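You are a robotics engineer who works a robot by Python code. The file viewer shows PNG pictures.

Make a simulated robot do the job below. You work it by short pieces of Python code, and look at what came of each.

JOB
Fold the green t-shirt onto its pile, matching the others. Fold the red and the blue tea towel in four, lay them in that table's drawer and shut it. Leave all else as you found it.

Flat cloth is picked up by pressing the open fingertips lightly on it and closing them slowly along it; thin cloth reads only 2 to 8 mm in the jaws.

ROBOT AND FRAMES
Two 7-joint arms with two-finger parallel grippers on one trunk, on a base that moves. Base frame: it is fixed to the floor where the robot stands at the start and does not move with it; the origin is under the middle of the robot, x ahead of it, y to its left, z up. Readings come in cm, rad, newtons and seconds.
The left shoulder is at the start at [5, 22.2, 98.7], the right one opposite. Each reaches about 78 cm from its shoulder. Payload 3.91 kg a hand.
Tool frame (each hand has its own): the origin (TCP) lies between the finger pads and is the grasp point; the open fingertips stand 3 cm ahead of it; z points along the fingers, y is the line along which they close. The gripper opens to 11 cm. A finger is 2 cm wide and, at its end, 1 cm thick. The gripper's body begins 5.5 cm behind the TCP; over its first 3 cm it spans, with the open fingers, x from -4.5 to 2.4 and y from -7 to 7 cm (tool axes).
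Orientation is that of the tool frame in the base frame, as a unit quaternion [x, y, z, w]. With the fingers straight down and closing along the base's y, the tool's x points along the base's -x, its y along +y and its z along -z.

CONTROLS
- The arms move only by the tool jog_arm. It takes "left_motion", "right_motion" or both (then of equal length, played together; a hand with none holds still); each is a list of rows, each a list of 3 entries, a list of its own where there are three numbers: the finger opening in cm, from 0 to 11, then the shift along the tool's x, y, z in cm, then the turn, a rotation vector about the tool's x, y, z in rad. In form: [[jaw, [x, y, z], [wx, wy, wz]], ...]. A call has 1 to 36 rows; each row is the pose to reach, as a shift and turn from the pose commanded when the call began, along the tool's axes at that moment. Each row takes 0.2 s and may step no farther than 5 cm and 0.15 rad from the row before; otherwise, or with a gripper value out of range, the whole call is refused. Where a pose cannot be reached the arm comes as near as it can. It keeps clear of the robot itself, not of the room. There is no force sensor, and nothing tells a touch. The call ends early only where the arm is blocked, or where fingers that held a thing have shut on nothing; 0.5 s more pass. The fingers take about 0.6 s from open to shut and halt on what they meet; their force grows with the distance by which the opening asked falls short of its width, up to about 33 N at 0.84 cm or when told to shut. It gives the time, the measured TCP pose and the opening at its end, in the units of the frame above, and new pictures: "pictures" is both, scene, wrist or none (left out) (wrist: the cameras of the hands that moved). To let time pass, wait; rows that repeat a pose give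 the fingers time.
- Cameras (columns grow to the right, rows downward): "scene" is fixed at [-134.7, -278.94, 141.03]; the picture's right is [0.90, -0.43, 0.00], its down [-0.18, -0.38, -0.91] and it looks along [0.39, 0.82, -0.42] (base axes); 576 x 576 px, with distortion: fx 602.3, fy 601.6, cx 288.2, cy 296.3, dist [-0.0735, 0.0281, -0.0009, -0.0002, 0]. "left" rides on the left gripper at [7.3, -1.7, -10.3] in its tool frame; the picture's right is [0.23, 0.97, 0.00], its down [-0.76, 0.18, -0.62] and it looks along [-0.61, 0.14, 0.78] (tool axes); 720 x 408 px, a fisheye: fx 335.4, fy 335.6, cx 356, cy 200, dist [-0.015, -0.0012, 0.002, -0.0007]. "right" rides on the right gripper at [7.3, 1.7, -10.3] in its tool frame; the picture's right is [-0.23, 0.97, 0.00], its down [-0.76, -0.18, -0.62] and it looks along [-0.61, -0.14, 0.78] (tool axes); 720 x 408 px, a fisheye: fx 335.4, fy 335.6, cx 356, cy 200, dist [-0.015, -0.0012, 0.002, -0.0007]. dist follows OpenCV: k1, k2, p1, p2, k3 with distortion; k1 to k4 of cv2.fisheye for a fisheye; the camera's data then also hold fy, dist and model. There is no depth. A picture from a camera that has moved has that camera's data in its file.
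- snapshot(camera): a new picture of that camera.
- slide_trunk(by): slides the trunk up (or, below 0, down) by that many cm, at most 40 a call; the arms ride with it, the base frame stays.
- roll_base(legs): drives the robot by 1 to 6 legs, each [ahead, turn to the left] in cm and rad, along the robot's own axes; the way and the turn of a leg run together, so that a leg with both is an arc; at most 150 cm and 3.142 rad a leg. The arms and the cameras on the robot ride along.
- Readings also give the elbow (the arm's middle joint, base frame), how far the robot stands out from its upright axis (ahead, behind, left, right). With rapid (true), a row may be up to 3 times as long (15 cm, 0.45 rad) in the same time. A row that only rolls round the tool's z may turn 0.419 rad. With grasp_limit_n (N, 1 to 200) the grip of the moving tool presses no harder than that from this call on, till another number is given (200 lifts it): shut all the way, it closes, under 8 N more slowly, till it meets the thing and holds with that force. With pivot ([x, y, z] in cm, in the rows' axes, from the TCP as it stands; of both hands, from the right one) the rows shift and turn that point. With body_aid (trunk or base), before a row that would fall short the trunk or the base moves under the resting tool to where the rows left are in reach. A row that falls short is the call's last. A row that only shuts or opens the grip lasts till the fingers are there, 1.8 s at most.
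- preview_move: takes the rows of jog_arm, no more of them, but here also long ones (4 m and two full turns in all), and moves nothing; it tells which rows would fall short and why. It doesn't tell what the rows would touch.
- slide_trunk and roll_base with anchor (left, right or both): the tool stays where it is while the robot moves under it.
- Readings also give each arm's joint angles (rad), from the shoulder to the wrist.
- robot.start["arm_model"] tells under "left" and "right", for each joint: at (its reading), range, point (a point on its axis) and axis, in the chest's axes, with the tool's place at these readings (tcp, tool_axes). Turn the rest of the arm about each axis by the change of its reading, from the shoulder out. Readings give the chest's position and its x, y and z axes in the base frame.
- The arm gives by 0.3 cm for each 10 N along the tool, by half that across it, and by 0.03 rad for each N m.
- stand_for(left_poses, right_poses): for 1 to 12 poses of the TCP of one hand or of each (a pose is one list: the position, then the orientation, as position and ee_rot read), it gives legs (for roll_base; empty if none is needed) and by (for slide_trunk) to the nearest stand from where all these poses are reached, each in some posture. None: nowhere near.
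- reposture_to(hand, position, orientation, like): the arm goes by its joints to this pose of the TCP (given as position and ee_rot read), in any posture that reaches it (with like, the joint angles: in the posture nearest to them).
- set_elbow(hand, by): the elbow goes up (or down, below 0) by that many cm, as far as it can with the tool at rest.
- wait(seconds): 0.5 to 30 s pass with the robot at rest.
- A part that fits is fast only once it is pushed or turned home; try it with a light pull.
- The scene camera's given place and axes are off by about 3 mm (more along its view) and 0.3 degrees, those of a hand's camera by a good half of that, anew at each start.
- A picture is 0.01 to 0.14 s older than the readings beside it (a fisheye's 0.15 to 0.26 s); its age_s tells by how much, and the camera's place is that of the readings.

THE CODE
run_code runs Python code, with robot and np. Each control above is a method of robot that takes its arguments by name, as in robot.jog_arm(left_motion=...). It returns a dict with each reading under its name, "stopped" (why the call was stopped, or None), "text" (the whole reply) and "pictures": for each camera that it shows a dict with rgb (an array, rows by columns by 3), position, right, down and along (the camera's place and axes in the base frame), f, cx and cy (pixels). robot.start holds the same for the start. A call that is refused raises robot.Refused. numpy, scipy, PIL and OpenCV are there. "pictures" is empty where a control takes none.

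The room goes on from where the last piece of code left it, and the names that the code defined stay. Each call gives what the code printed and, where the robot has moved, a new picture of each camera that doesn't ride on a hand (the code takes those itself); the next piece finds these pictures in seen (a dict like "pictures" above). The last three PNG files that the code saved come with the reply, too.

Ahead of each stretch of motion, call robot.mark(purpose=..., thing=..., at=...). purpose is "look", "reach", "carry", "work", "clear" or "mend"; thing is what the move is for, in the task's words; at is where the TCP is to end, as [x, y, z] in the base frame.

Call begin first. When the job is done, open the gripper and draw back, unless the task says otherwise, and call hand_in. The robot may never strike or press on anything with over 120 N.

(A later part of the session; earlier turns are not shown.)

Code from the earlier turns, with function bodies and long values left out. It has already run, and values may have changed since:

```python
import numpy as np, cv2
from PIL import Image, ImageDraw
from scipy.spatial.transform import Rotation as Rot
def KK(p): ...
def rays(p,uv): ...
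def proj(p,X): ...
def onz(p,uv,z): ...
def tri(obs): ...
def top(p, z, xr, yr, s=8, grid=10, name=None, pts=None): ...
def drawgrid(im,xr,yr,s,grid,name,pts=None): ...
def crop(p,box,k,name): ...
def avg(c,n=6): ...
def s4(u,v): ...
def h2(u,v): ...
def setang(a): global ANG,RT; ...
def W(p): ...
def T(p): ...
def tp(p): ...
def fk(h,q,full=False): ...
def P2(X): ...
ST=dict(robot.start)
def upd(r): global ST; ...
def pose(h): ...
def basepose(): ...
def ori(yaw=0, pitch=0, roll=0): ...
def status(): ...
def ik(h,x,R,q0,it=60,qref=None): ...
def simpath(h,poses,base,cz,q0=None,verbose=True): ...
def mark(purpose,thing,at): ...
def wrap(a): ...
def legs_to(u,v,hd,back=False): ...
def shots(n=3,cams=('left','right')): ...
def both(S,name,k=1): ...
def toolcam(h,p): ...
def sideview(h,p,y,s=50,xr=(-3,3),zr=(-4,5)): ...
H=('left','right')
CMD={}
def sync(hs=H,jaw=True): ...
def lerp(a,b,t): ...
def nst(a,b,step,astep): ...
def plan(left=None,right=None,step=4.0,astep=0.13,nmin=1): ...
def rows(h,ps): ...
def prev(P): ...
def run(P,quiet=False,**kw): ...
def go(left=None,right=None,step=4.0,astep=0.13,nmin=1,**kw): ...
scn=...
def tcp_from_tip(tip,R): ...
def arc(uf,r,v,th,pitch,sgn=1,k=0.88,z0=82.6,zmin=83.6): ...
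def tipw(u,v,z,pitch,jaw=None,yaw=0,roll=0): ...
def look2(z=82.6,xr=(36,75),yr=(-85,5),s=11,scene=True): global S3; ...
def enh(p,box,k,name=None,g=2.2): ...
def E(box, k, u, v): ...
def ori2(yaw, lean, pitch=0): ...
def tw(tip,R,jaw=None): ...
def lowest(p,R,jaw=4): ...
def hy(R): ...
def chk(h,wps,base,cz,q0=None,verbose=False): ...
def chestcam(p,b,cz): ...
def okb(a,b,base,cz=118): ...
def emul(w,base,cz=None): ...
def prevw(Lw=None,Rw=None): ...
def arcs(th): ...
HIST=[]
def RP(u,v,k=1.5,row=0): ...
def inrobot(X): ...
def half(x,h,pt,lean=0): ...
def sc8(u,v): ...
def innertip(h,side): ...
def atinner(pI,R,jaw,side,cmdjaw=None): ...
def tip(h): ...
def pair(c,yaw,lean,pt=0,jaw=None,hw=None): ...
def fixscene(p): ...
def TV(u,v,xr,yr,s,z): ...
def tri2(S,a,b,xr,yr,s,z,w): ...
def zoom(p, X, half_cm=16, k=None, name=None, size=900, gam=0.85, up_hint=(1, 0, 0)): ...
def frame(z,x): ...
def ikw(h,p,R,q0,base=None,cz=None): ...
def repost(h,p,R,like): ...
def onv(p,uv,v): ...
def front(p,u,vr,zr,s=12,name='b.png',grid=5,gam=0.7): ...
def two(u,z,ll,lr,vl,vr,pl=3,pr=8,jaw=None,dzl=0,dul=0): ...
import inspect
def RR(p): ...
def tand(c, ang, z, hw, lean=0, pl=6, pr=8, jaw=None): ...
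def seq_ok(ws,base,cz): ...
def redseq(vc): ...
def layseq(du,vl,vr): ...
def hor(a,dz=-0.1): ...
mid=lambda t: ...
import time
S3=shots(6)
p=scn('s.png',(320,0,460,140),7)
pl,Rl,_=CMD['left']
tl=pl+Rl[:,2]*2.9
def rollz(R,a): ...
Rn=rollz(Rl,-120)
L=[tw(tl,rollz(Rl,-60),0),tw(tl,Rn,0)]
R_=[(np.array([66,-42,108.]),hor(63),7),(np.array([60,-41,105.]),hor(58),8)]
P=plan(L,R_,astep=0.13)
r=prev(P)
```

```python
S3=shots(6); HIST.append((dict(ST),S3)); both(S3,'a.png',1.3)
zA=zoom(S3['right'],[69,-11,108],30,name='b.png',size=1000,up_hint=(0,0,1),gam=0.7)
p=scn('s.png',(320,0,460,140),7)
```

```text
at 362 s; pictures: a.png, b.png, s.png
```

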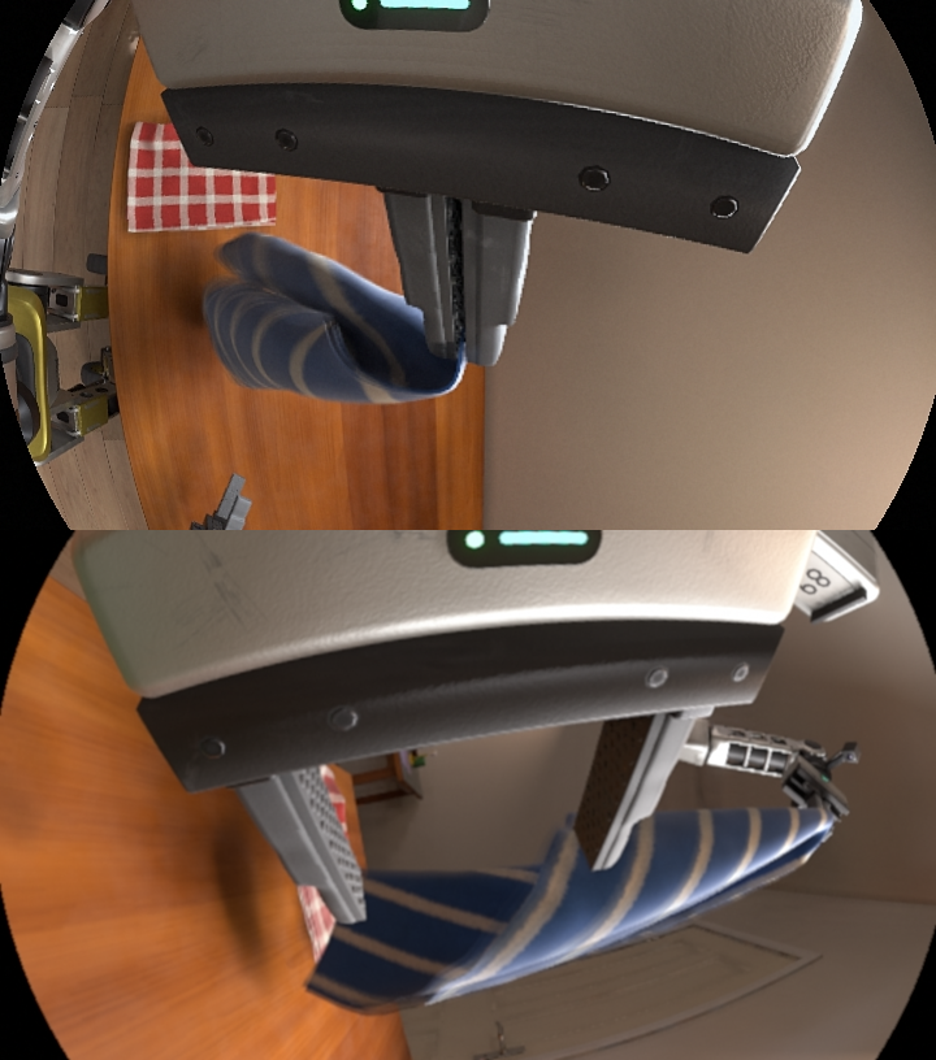

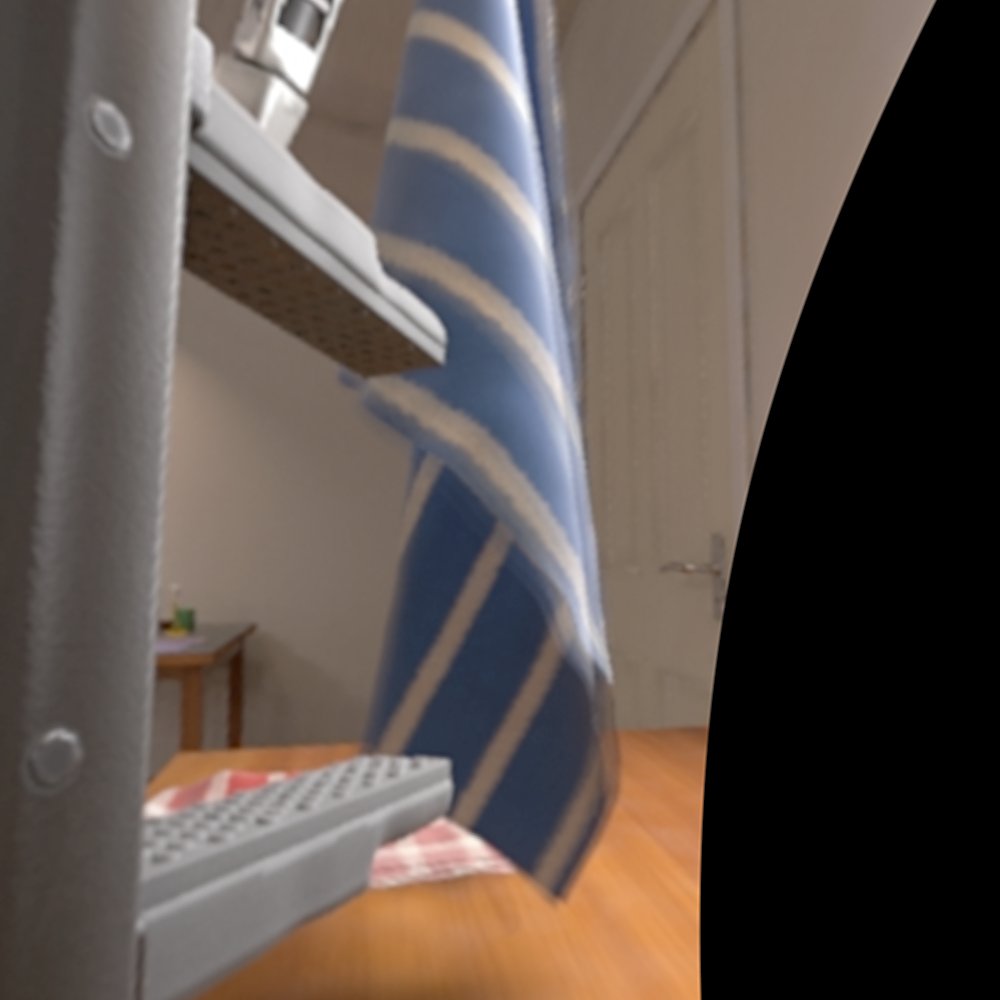

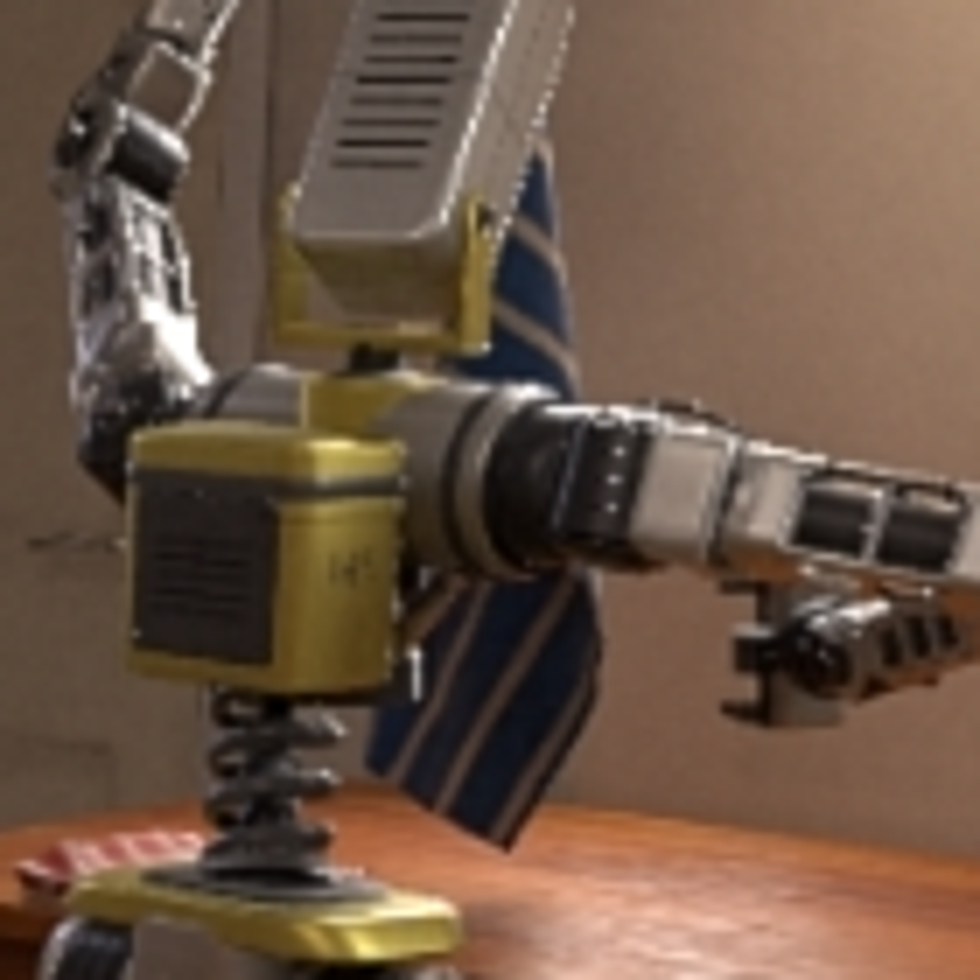

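```python
upd(robot.wait(seconds=3))
S3=shots(1); S4=shots(1); S5=shots(1); HIST.append((dict(ST),S5))
print([np.abs(S3[h]['rgb'].astype(float)-S5[h]['rgb']).mean() for h in H], ST['t'])
zA=zoom(S5['right'],[62,-11,112],16,name='b.png',size=900,up_hint=(0,0,1),gam=0.6)
zB=zoom(S5['left'],[63,-11,112],16,name='a.png',size=900,up_hint=(1,0,0),gam=0.55)
print(zA['position'],zB['position'])
```

```text
[np.float64(9.637013208061003), np.float64(1.0557019335511983)] 365.4
[ 60.75 -53.69 104.86] [ 60.63  -8.48 161.4 ]
at 366 s; pictures: scene, b.png, a.png
```

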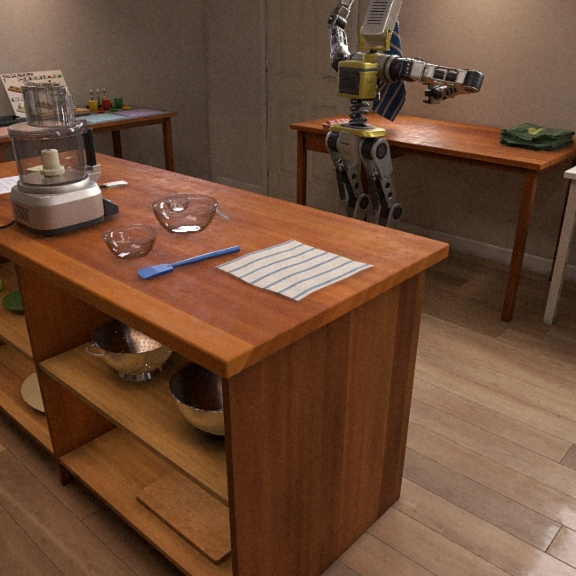

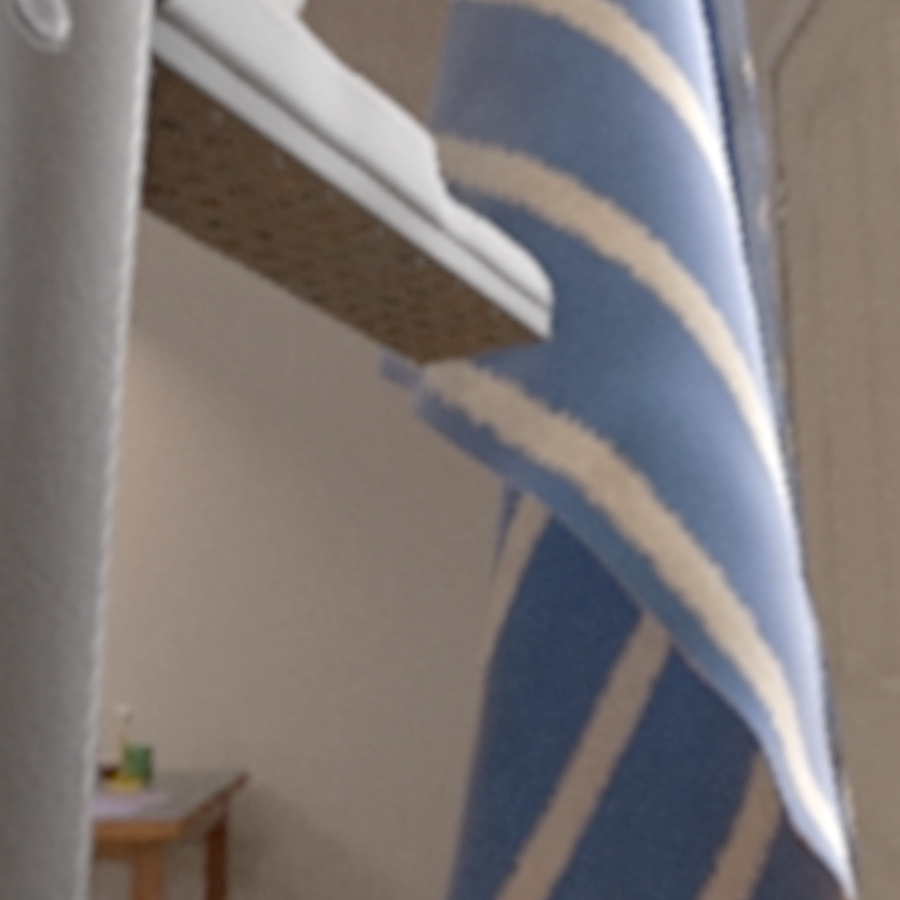

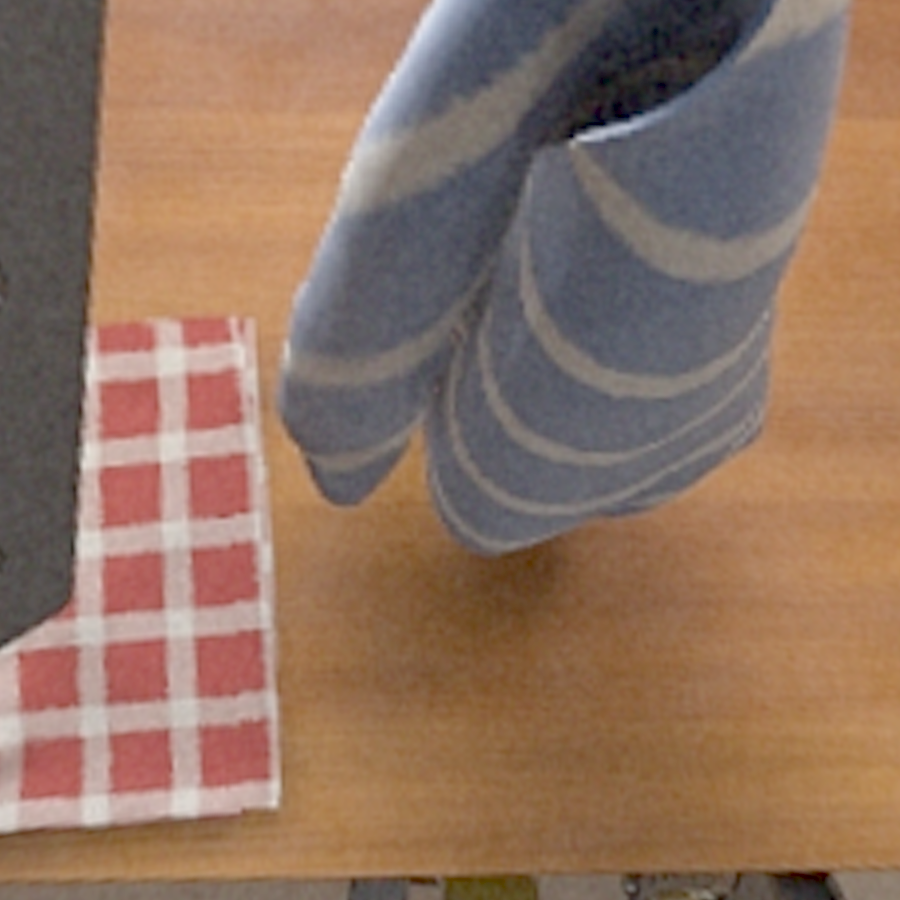

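```python
L=[tw([72,-15,149],ori2(8,0,50),0)]
R_=[(np.array([58,-42,108.]),hor(52),9)]
P=plan(L,R_,astep=0.09,step=2); r=prev(P)
if 'every row' in r['text']:
    mark('reach','blue tea towel',[58,-42,108])
    run(P); upd(robot.wait(seconds=3))
    S5=shots(2); HIST.append((dict(ST),S5)); both(S5,'a.png',1.3)
    zA=zoom(S5['right'],[68,-15,108],28,name='b.png',size=1000,up_hint=(0,0,1),gam=0.7)
    p=scn('s.png',(320,0,460,140),7)
```

```text
18 rows; every row is in reach
err {'left': array([-0.07, -0.07,  0.03]), 'right': array([ 0.03, -0.01, -0.01])} open [0.18, 9.06] cz 118.34
at 374 s; pictures: scene, a.png, b.png, s.png
```

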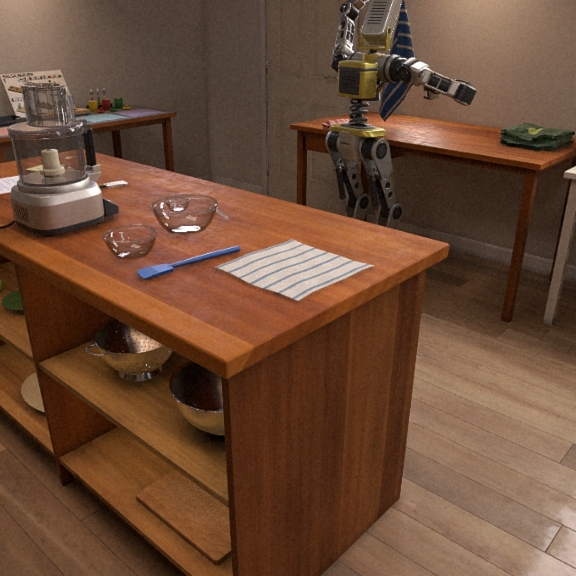

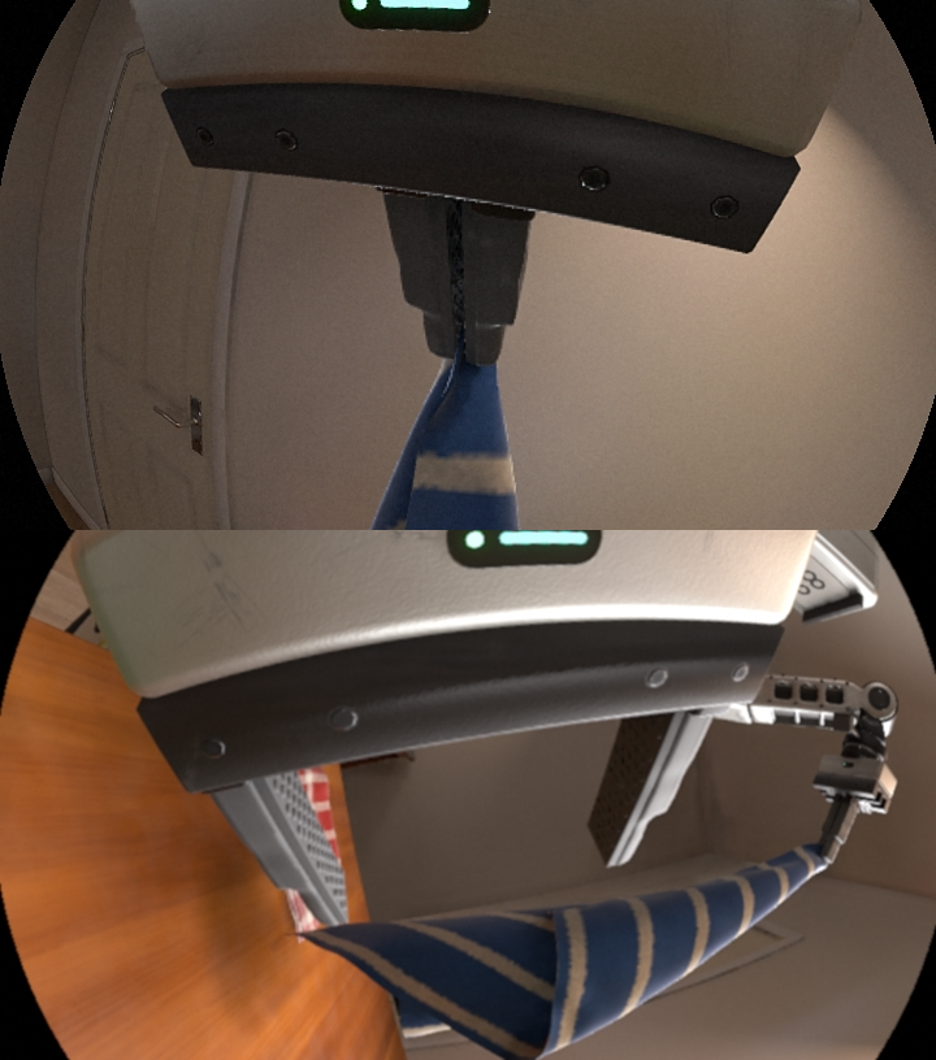

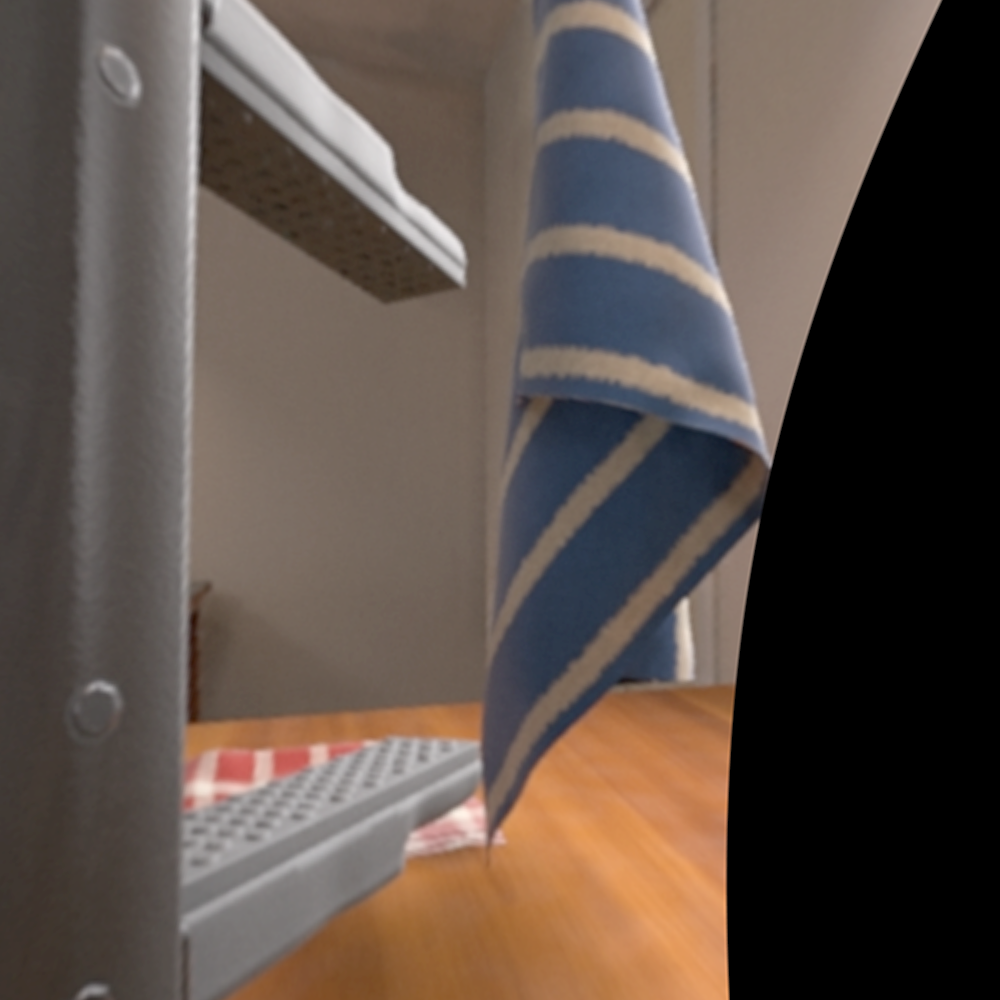

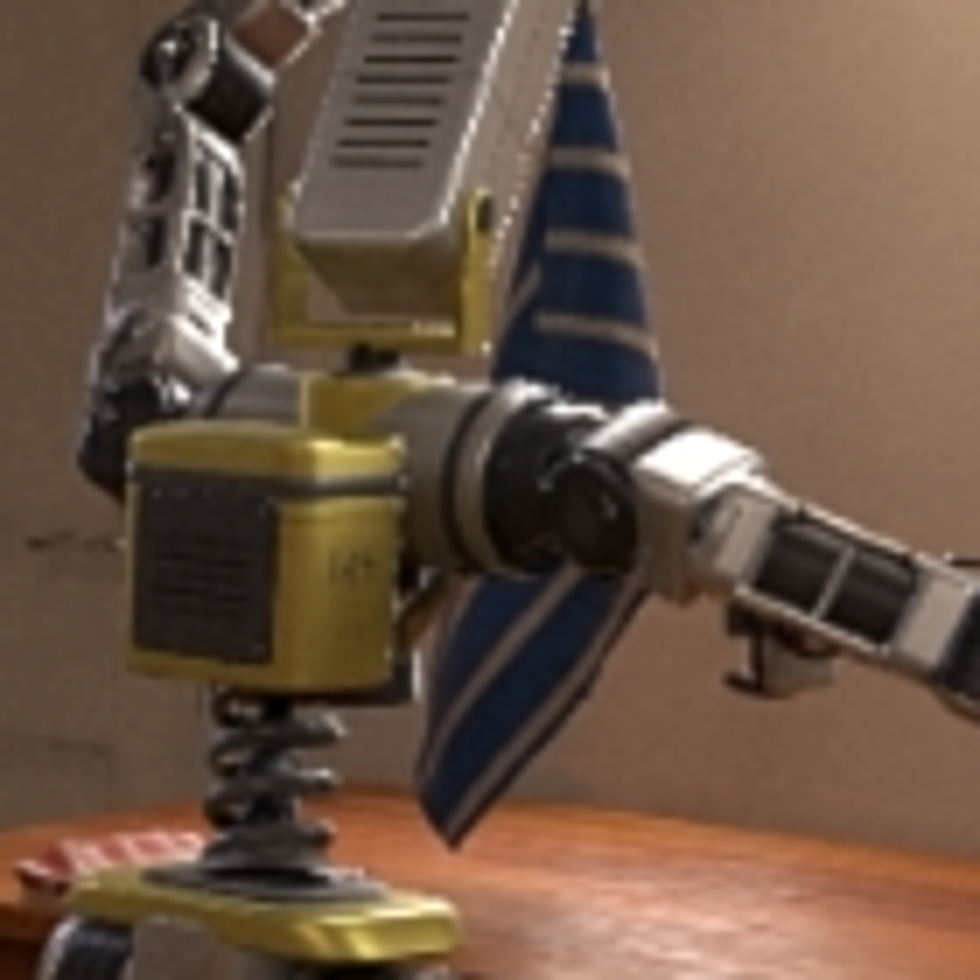

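```python
def ray(q,uv):
    d=np.array(q['along'])+(uv[0]-q['cx'])/q['f']*np.array(q['right'])+(uv[1]-q['cy'])/q['fy']*np.array(q['down']); return np.array(q['position'],float),d/np.linalg.norm(d)
def onsph(q,uv,c,r):
    o,d=ray(q,uv); b=d@(c-o); disc=b*b-((c-o)@(c-o)-r*r)
    return [o+d*(b+s*np.sqrt(disc)) for s in (-1,1)] if disc>0 else ('miss',o+d*b,np.linalg.norm(o+d*b-c))
t=tip('left'); print(t)
for r_ in (52,53,54,55): print('D',r_,onsph(zA,(693,680),t,r_))
for r_ in (62,64,66): print('C',r_,onsph(zA,(489,865),t,r_))
SCN=tp(fixscene(avg('scene',4))) if 'tp' in inspect.getsource(shots) and 'tp(' not in inspect.getsource(fixscene) else fixscene(avg('scene',4))
print(SCN['position'])
print('C tri',tri([(zA,(489,865)),(SCN,(320+450/7-0.5,850/7-0.5))]))
zD=zoom(S5['right'],onsph(zA,(693,680),t,54)[-1] if not isinstance(onsph(zA,(693,680),t,54)[0],str) else [80,-10,96],9,name='b.png',size=700,up_hint=(0,0,1),gam=0.7)
```

```text
[ 72. -15. 149.]
D 52 [array([ 65.64, -40.33, 104.03]), array([ 79.24, -16.42,  97.53])]
D 53 [array([ 64.04, -43.14, 104.8 ]), array([ 80.84, -13.61,  96.76])]
D 54 [array([ 62.68, -45.54, 105.45]), array([ 82.2 , -11.21,  96.11])]
D 55 [array([ 61.46, -47.68, 106.03]), array([83.42, -9.07, 95.53])]
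C 62 [array([ 55.75, -61.61, 111.49]), array([ 67.62, -14.1 ,  87.16])]
C 64 [array([ 54.82, -65.33, 113.39]), array([ 68.55, -10.38,  85.26])]
C 66 [array([ 53.98, -68.69, 115.12]), array([69.39, -7.02, 83.54])]
[-231.19 -206.16  141.03]
C tri (array([ 68.36, -10.49,  85.96]), [0.59, 0.59])
at 374 s; pictures: b.png
```

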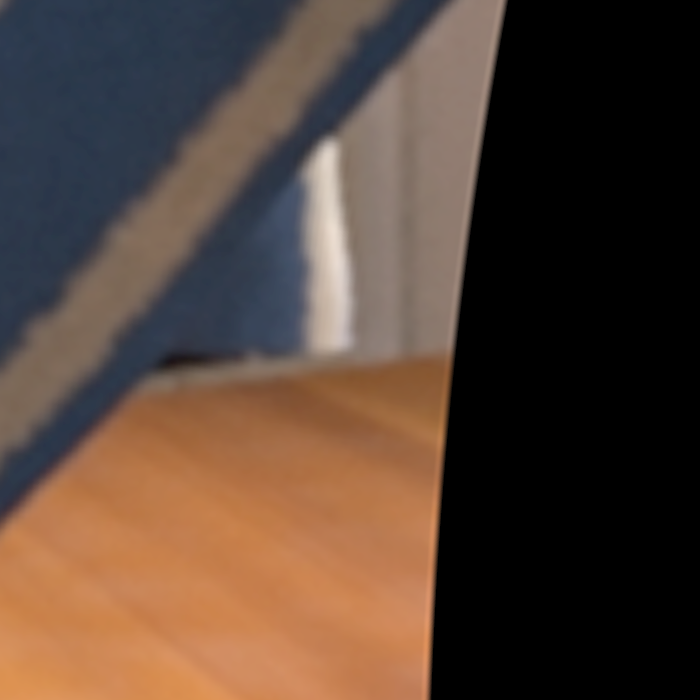

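```python
L=[tw([69,-13,149.5],ori2(-33,0,50),0),tw([66,-11,149.5],ori2(-75,0,50),0)]
Rg=ori(68,80)
p0,R0r,j0=CMD['right']; pt=np.array([63,-41,99.])
R_=[lerp(CMD['right'],(pt,Rg,6),0.5),(pt,Rg,6)]
print(lowest(pt,Rg))
P=plan(L,R_,astep=0.085,step=2); r=prev(P)
if 'every row' in r['text']:
    mark('reach','blue tea towel',pt)
    run(P); upd(robot.wait(seconds=3))
    S5=shots(2); HIST.append((dict(ST),S5)); both(S5,'a.png',1.3)
    zA=zoom(S5['right'],[70,-19,100],17,name='b.png',size=1000,up_hint=(0,0,1),gam=0.7)
    p=scn('s.png',(320,0,460,140),7)
```

```text
{'tip': 97.5, 'body': 97.6, 'cam': 90.5}
20 rows; every row is in reach
err {'left': array([-0.07,  0.04,  0.02]), 'right': array([ 0.05, -0.03,  0.  ])} open [0.18, 6.0] cz 118.28
at 382 s; pictures: scene, a.png, b.png, s.png
```

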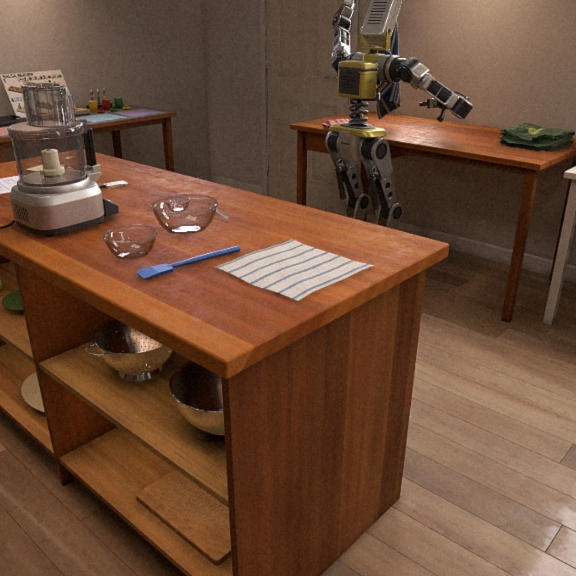

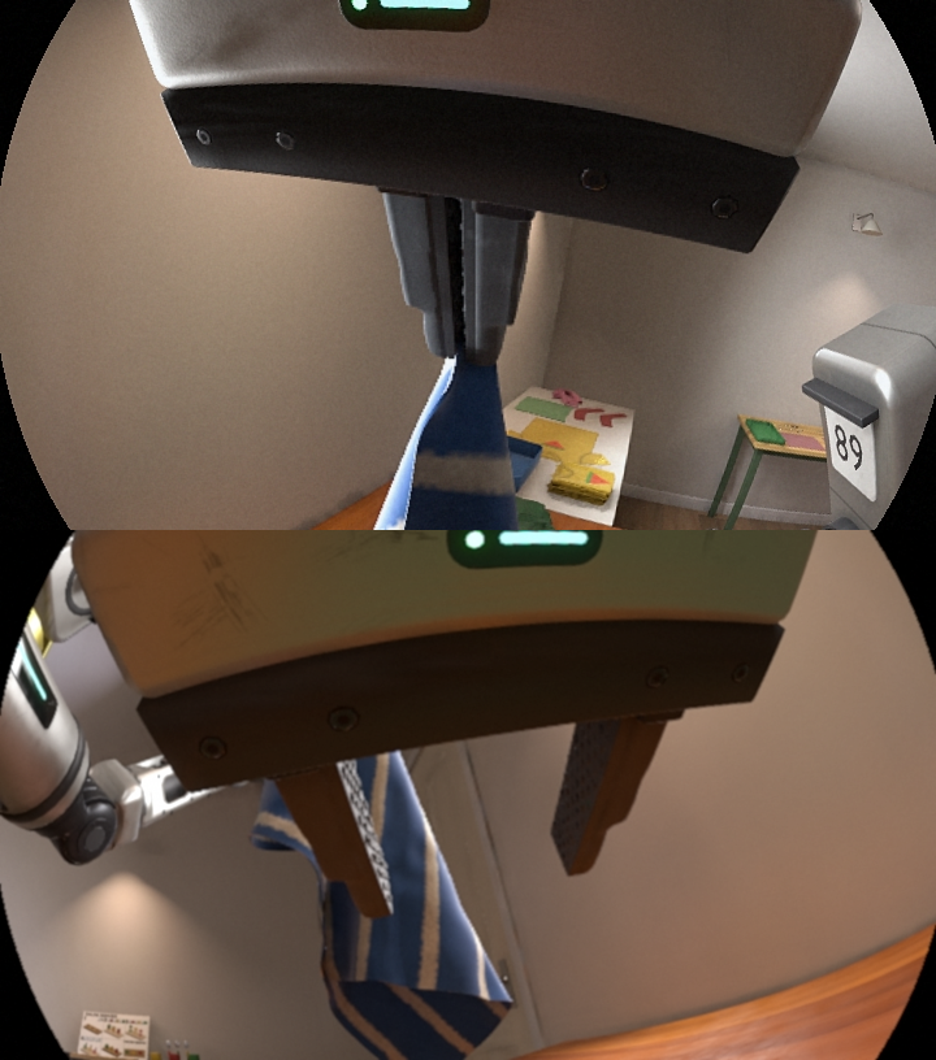

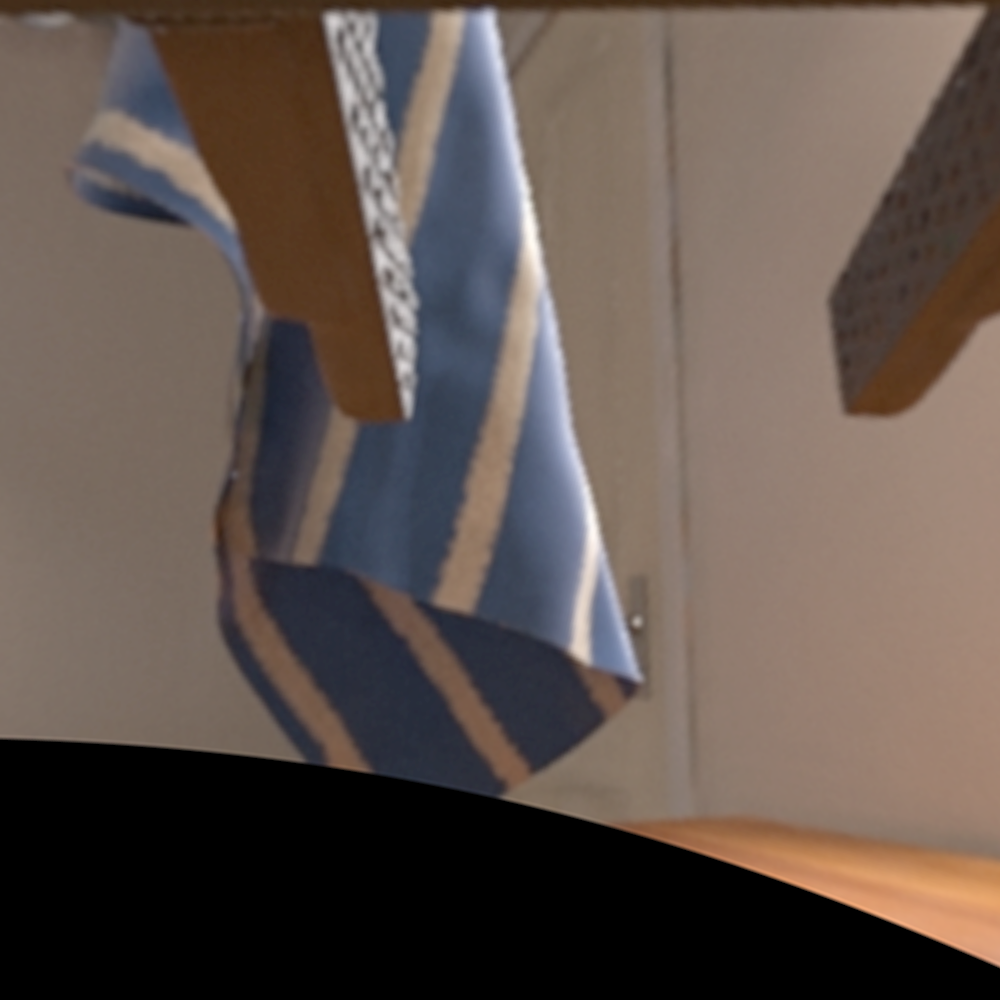

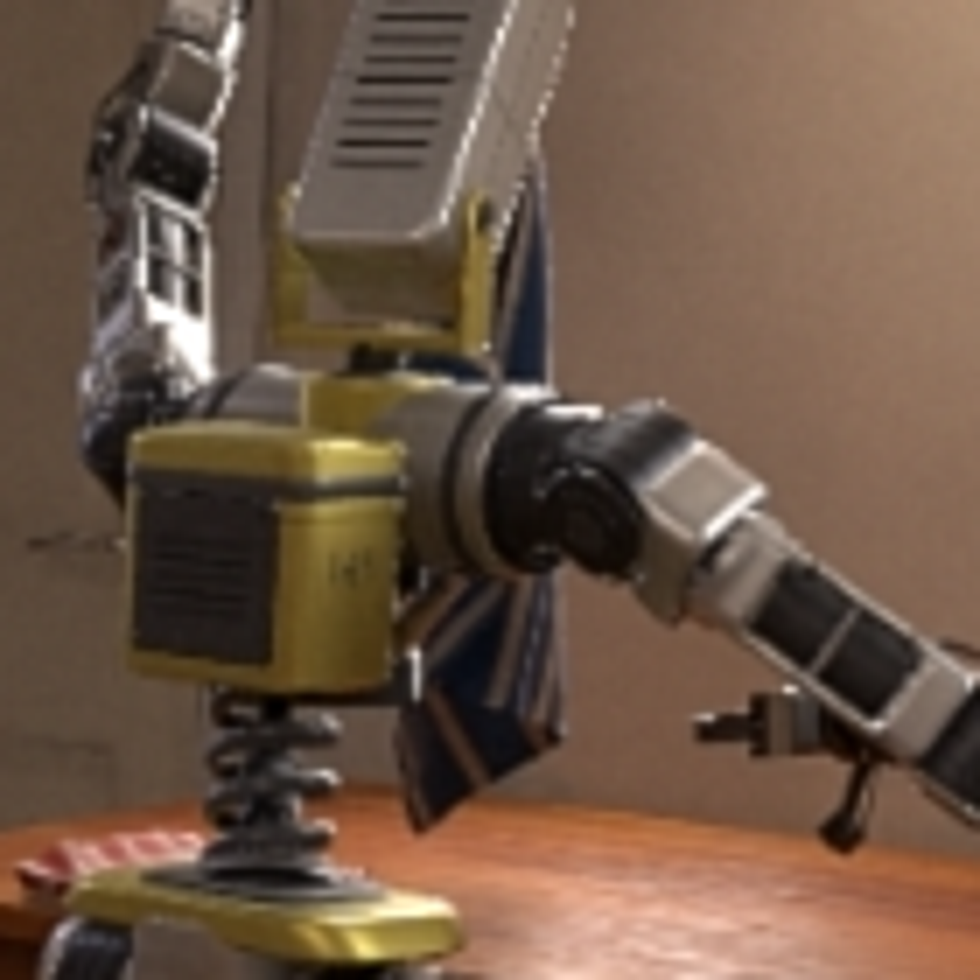

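```python
def xf(q,t0,t1,ang):
    Rz=Rot.from_euler('z',ang,degrees=True).as_matrix(); o=dict(q)
    o['position']=Rz@(np.array(q['position'])-t0)+t1
    for k in ('right','down','along'): o[k]=Rz@np.array(q[k])
    return o
t1=tip('left'); t0=np.array([72,-15,149.])
V1=xf(HIST[-2][1]['right'],t0,t1,-83); V1s=xf(SCN,t0,t1,-83)
S6=shots(8); V2=S6['right']; V2s=fixscene(avg('scene',10))
X=[66,-14,98]
q1=zoom(V1,X,15,size=600,up_hint=(0,0,1),gam=0.6); q2=zoom(V2,X,15,size=600,up_hint=(0,0,1),gam=0.6)
q3=zoom(V1s,X,15,size=600,up_hint=(0,0,1),gam=0.55); q4=zoom(V2s,X,15,size=600,up_hint=(0,0,1),gam=0.55)
Image.fromarray(np.vstack([np.hstack([q1['rgb'],q2['rgb']]),np.hstack([q3['rgb'],q4['rgb']])])).save('a.png')
for q in (q1,q2,q3,q4): print(q['position'],np.degrees(np.arctan2(q['along'][1],q['along'][0])))
```

```text
[ 24.85  -1.42 108.44] -16.992062361983017
[ 57.22 -51.01  93.65] 76.64670357281905
[-160.68  266.64  141.53] -51.070350258660035
[-231.19 -206.16  141.03] 32.88602409525762
at 382 s; pictures: a.png
```

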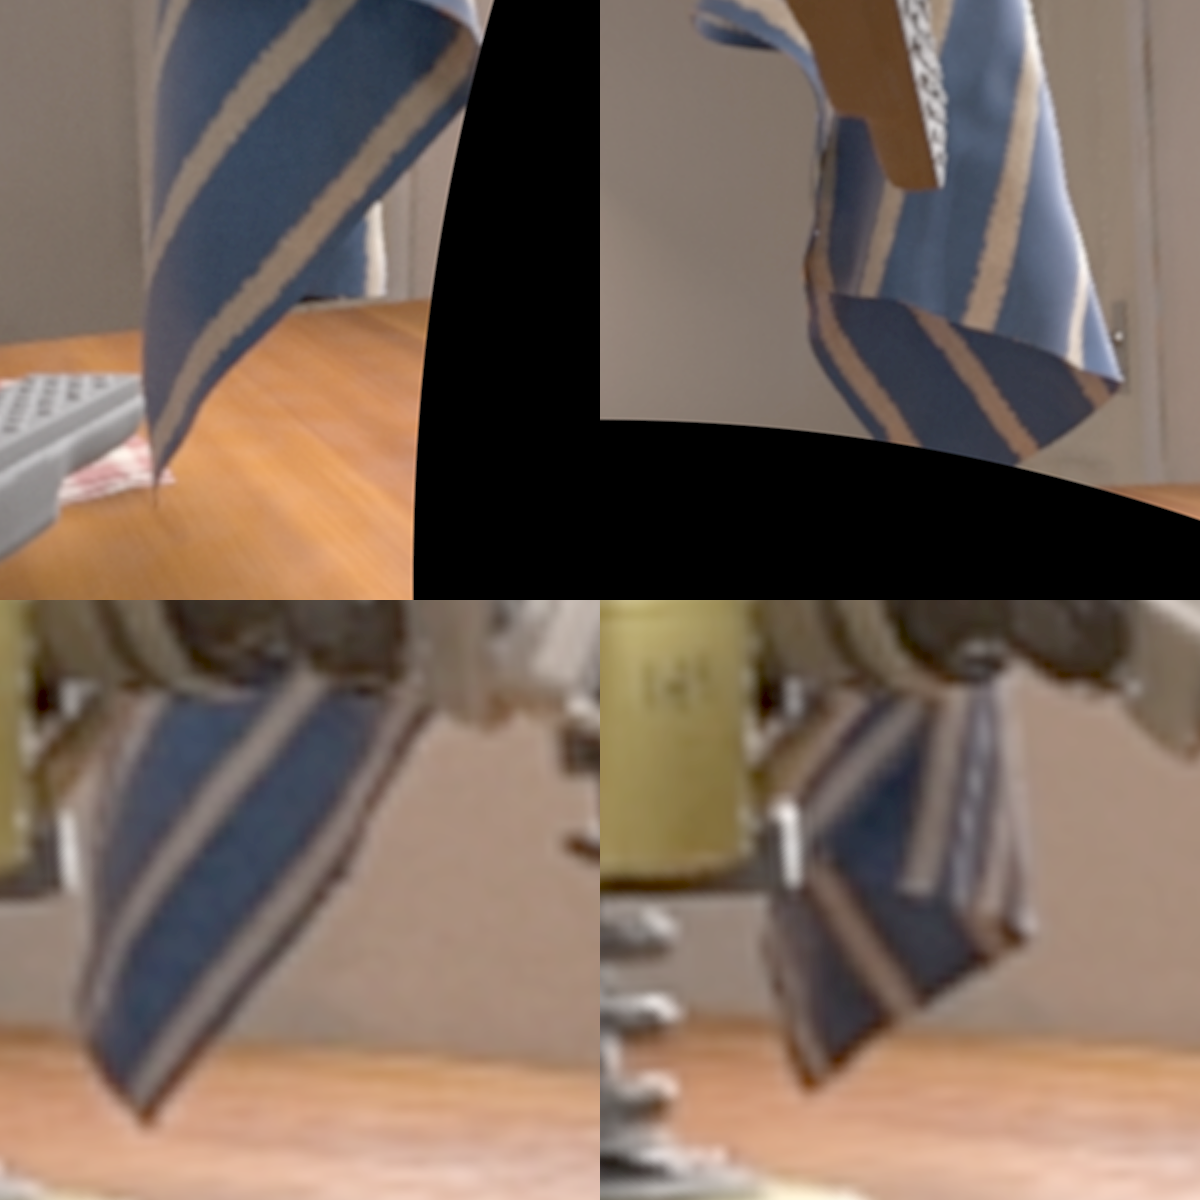

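```python
print(ST['trunk travel left (down, up)'])
pt=[64.3,-22.5,101.3]; Rg=ori(94,122)
w=tw(pt,Rg,4.0); print(lowest(*w))
b=basepose()
print(chk('right',[tw([63.5,-31,103],ori(82,100)),w,tw([63.2,-13,102],Rg),tw([63.2,-12.5,105.5],ori(94,128))],b,123.8))
```

```text
[-42.5, 5.8]
{'tip': 100.5, 'body': 90.9, 'cam': 84.4}
(array([ 0.38, -0.25, -0.61,  0.99,  2.34, -1.32, -1.96]), np.float64(0.0))
at 382 s; pictures: none, as the robot has not moved
```

```python
mark('reach','blue tea towel',[63.3,-14.5,103.5])
upd(robot.slide_trunk(by=5.5)); sync(); status()
P=plan(None,[tw([63.8,-31,103],ori(82,100),4.0),tw([64.3,-23.5,101.6],ori(94,120),4.0)],step=2.5,astep=0.1); r=prev(P)
if 'every row' in r['text']:
    run(P); status()
    S5=shots(3); HIST.append((dict(ST),S5)); both({'right':S5['right']},'a.png',1.5)
    zA=zoom(S5['right'],[64,-14,104],11,name='b.png',size=900,up_hint=(0,0,1),gam=0.6)
    p=scn('s.png',(350,50,460,140),9)
```

```text
t 383.3 base [ 24.71 -27.57  -7.89] chest z 123.72 stopped None
left [ 65.4   -8.85 156.8 ] z-axis [ 0.2  -0.74 -0.64] y-axis [0.97 0.26 0.  ] open 0.18 q [ 2.43  0.67 -1.16  0.86  2.22 -1.95 -0.34] elb [ 50.12   8.9  142.8 ]
right [ 63.01 -41.01 104.46] z-axis [ 0.37  0.91 -0.17] y-axis [-0.93  0.37 -0.  ] open 6.0 q [ 0.47  0.99 -0.82  2.02  2.22 -0.54 -1.27] elb [ 32.46 -75.03 108.7 ]
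10 rows; every row is in reach
err {'right': array([ 0.04, -0.01,  0.06])} open [4.0] cz 123.77
t 386.3 base [ 24.71 -27.57  -7.89] chest z 123.77 stopped None
left [ 65.37  -8.89 156.85] z-axis [ 0.2  -0.74 -0.64] y-axis [0.97 0.26 0.01] open 0.18 q [ 2.43  0.67 -1.16  0.86  2.22 -1.95 -0.34] elb [ 50.12   8.9  142.8 ]
right [ 64.51 -26.02 100.21] z-axis [-0.06  0.86  0.5 ] y-axis [-1.   -0.07  0.  ] open 4.0 q [ 0.41  0.09 -0.66  1.12  2.48 -1.36 -1.89] elb [ 39.6  -53.09  97.1 ]
at 387 s; pictures: scene, a.png, b.png, s.png
```

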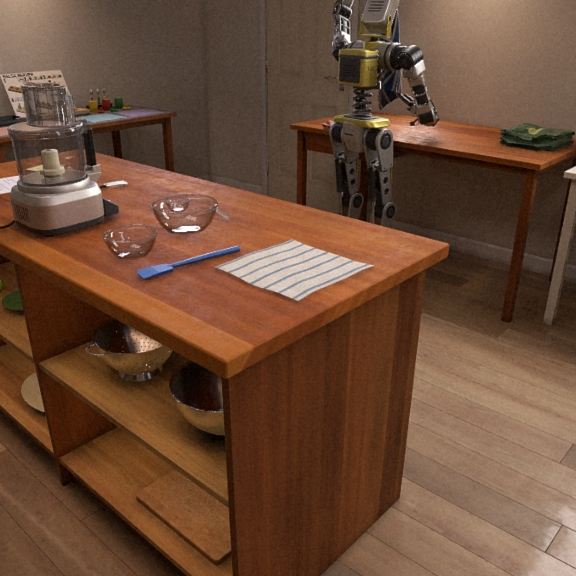

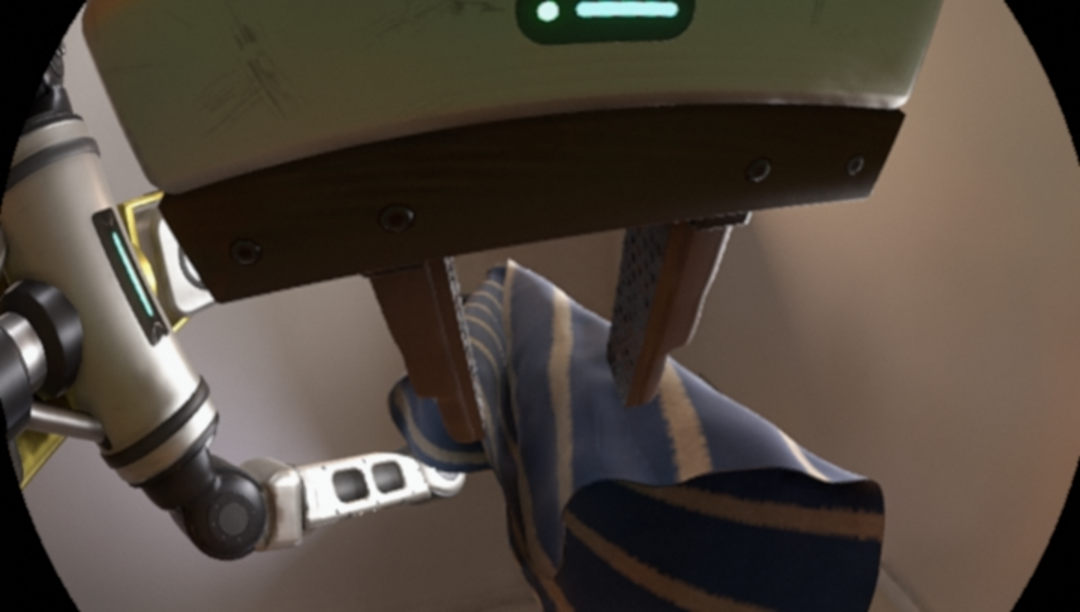

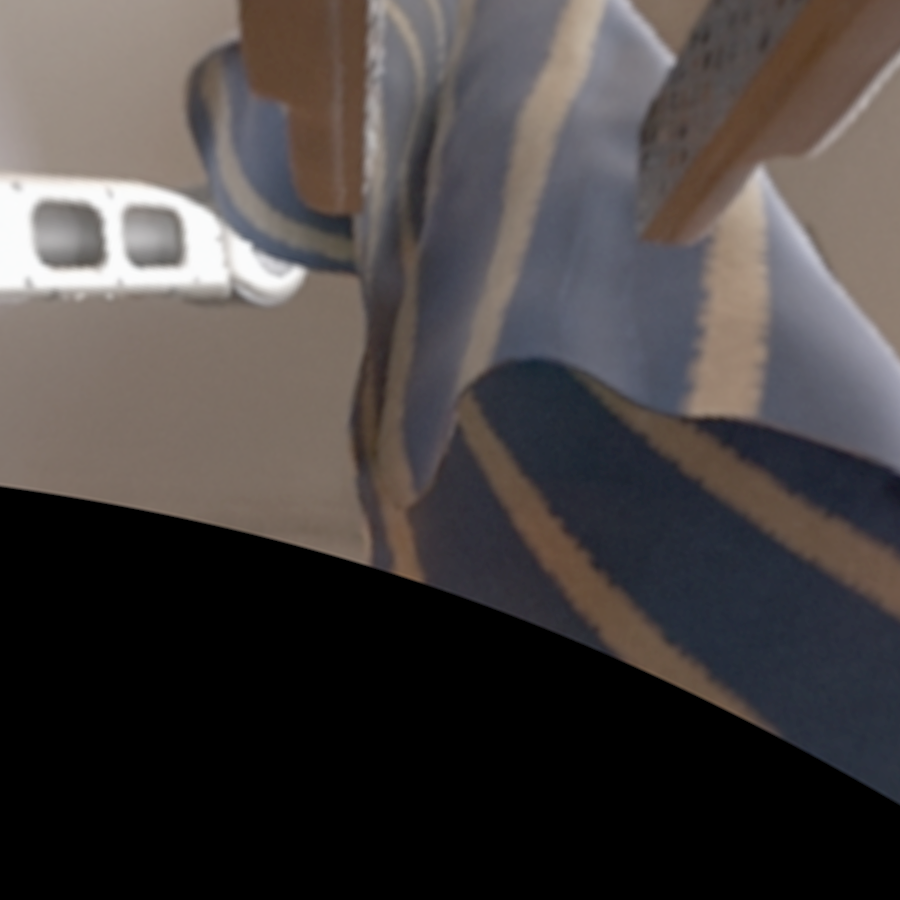

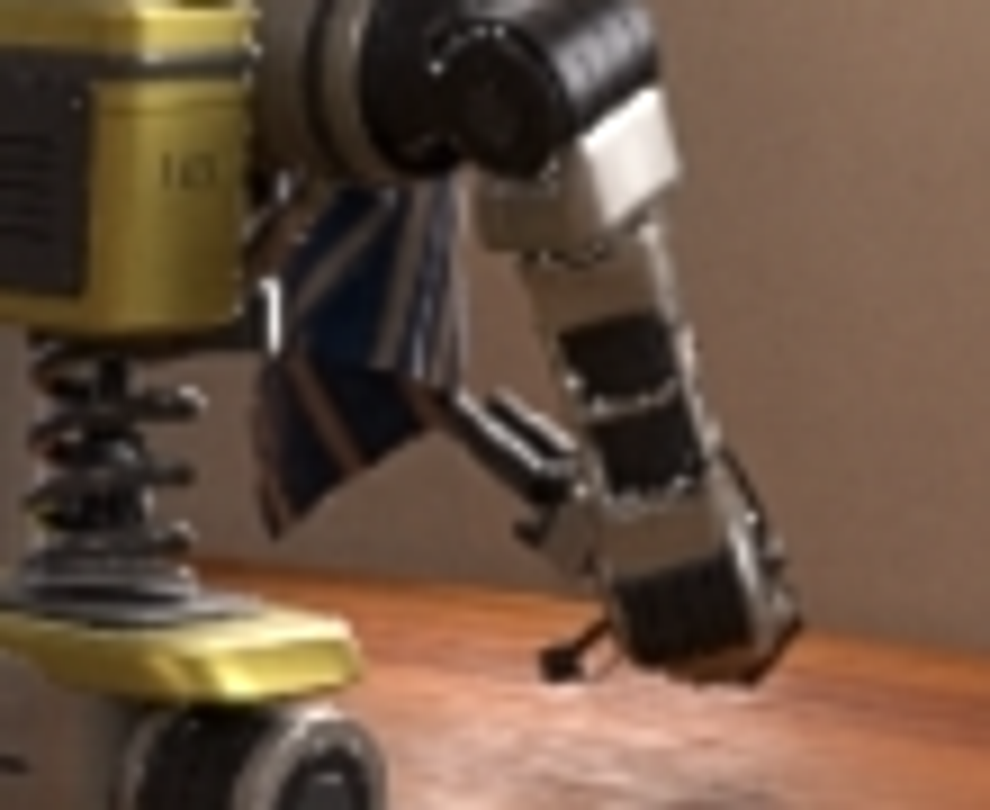

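```python
S5=shots(8); zA=zoom(S5['right'],[62.5,-14,104],6,name='b.png',size=900,up_hint=(0,0,1),gam=0.55)
zAo=zoom(S5['right'],[64,-14,104],11,size=900,up_hint=(0,0,1),gam=0.6)
V2u=xf(V2,t1,tip('left'),0); q2u=zoom(V2u,[62.5,-14,104],6,name='a.png',size=900,up_hint=(0,0,1),gam=0.55)
q2o=xf(q2,t1,tip('left'),0)
print('#2',tri([(q2o,(268,292)),(zAo,(468,392))]))
print('#3',tri([(q2o,(378,330)),(zAo,(722,416))]))
print('D',tri([(q2o,(228,292)),(zAo,(408,508))]))
```

```text
#2 (array([ 64.1 , -16.47, 103.49]), [0.2, 0.2])
#3 (array([ 68.99, -17.9 , 101.66]), [0.24, 0.24])
D (array([ 62.88, -11.46, 104.07]), [0.15, 0.15])
at 387 s; pictures: b.png, a.png
```

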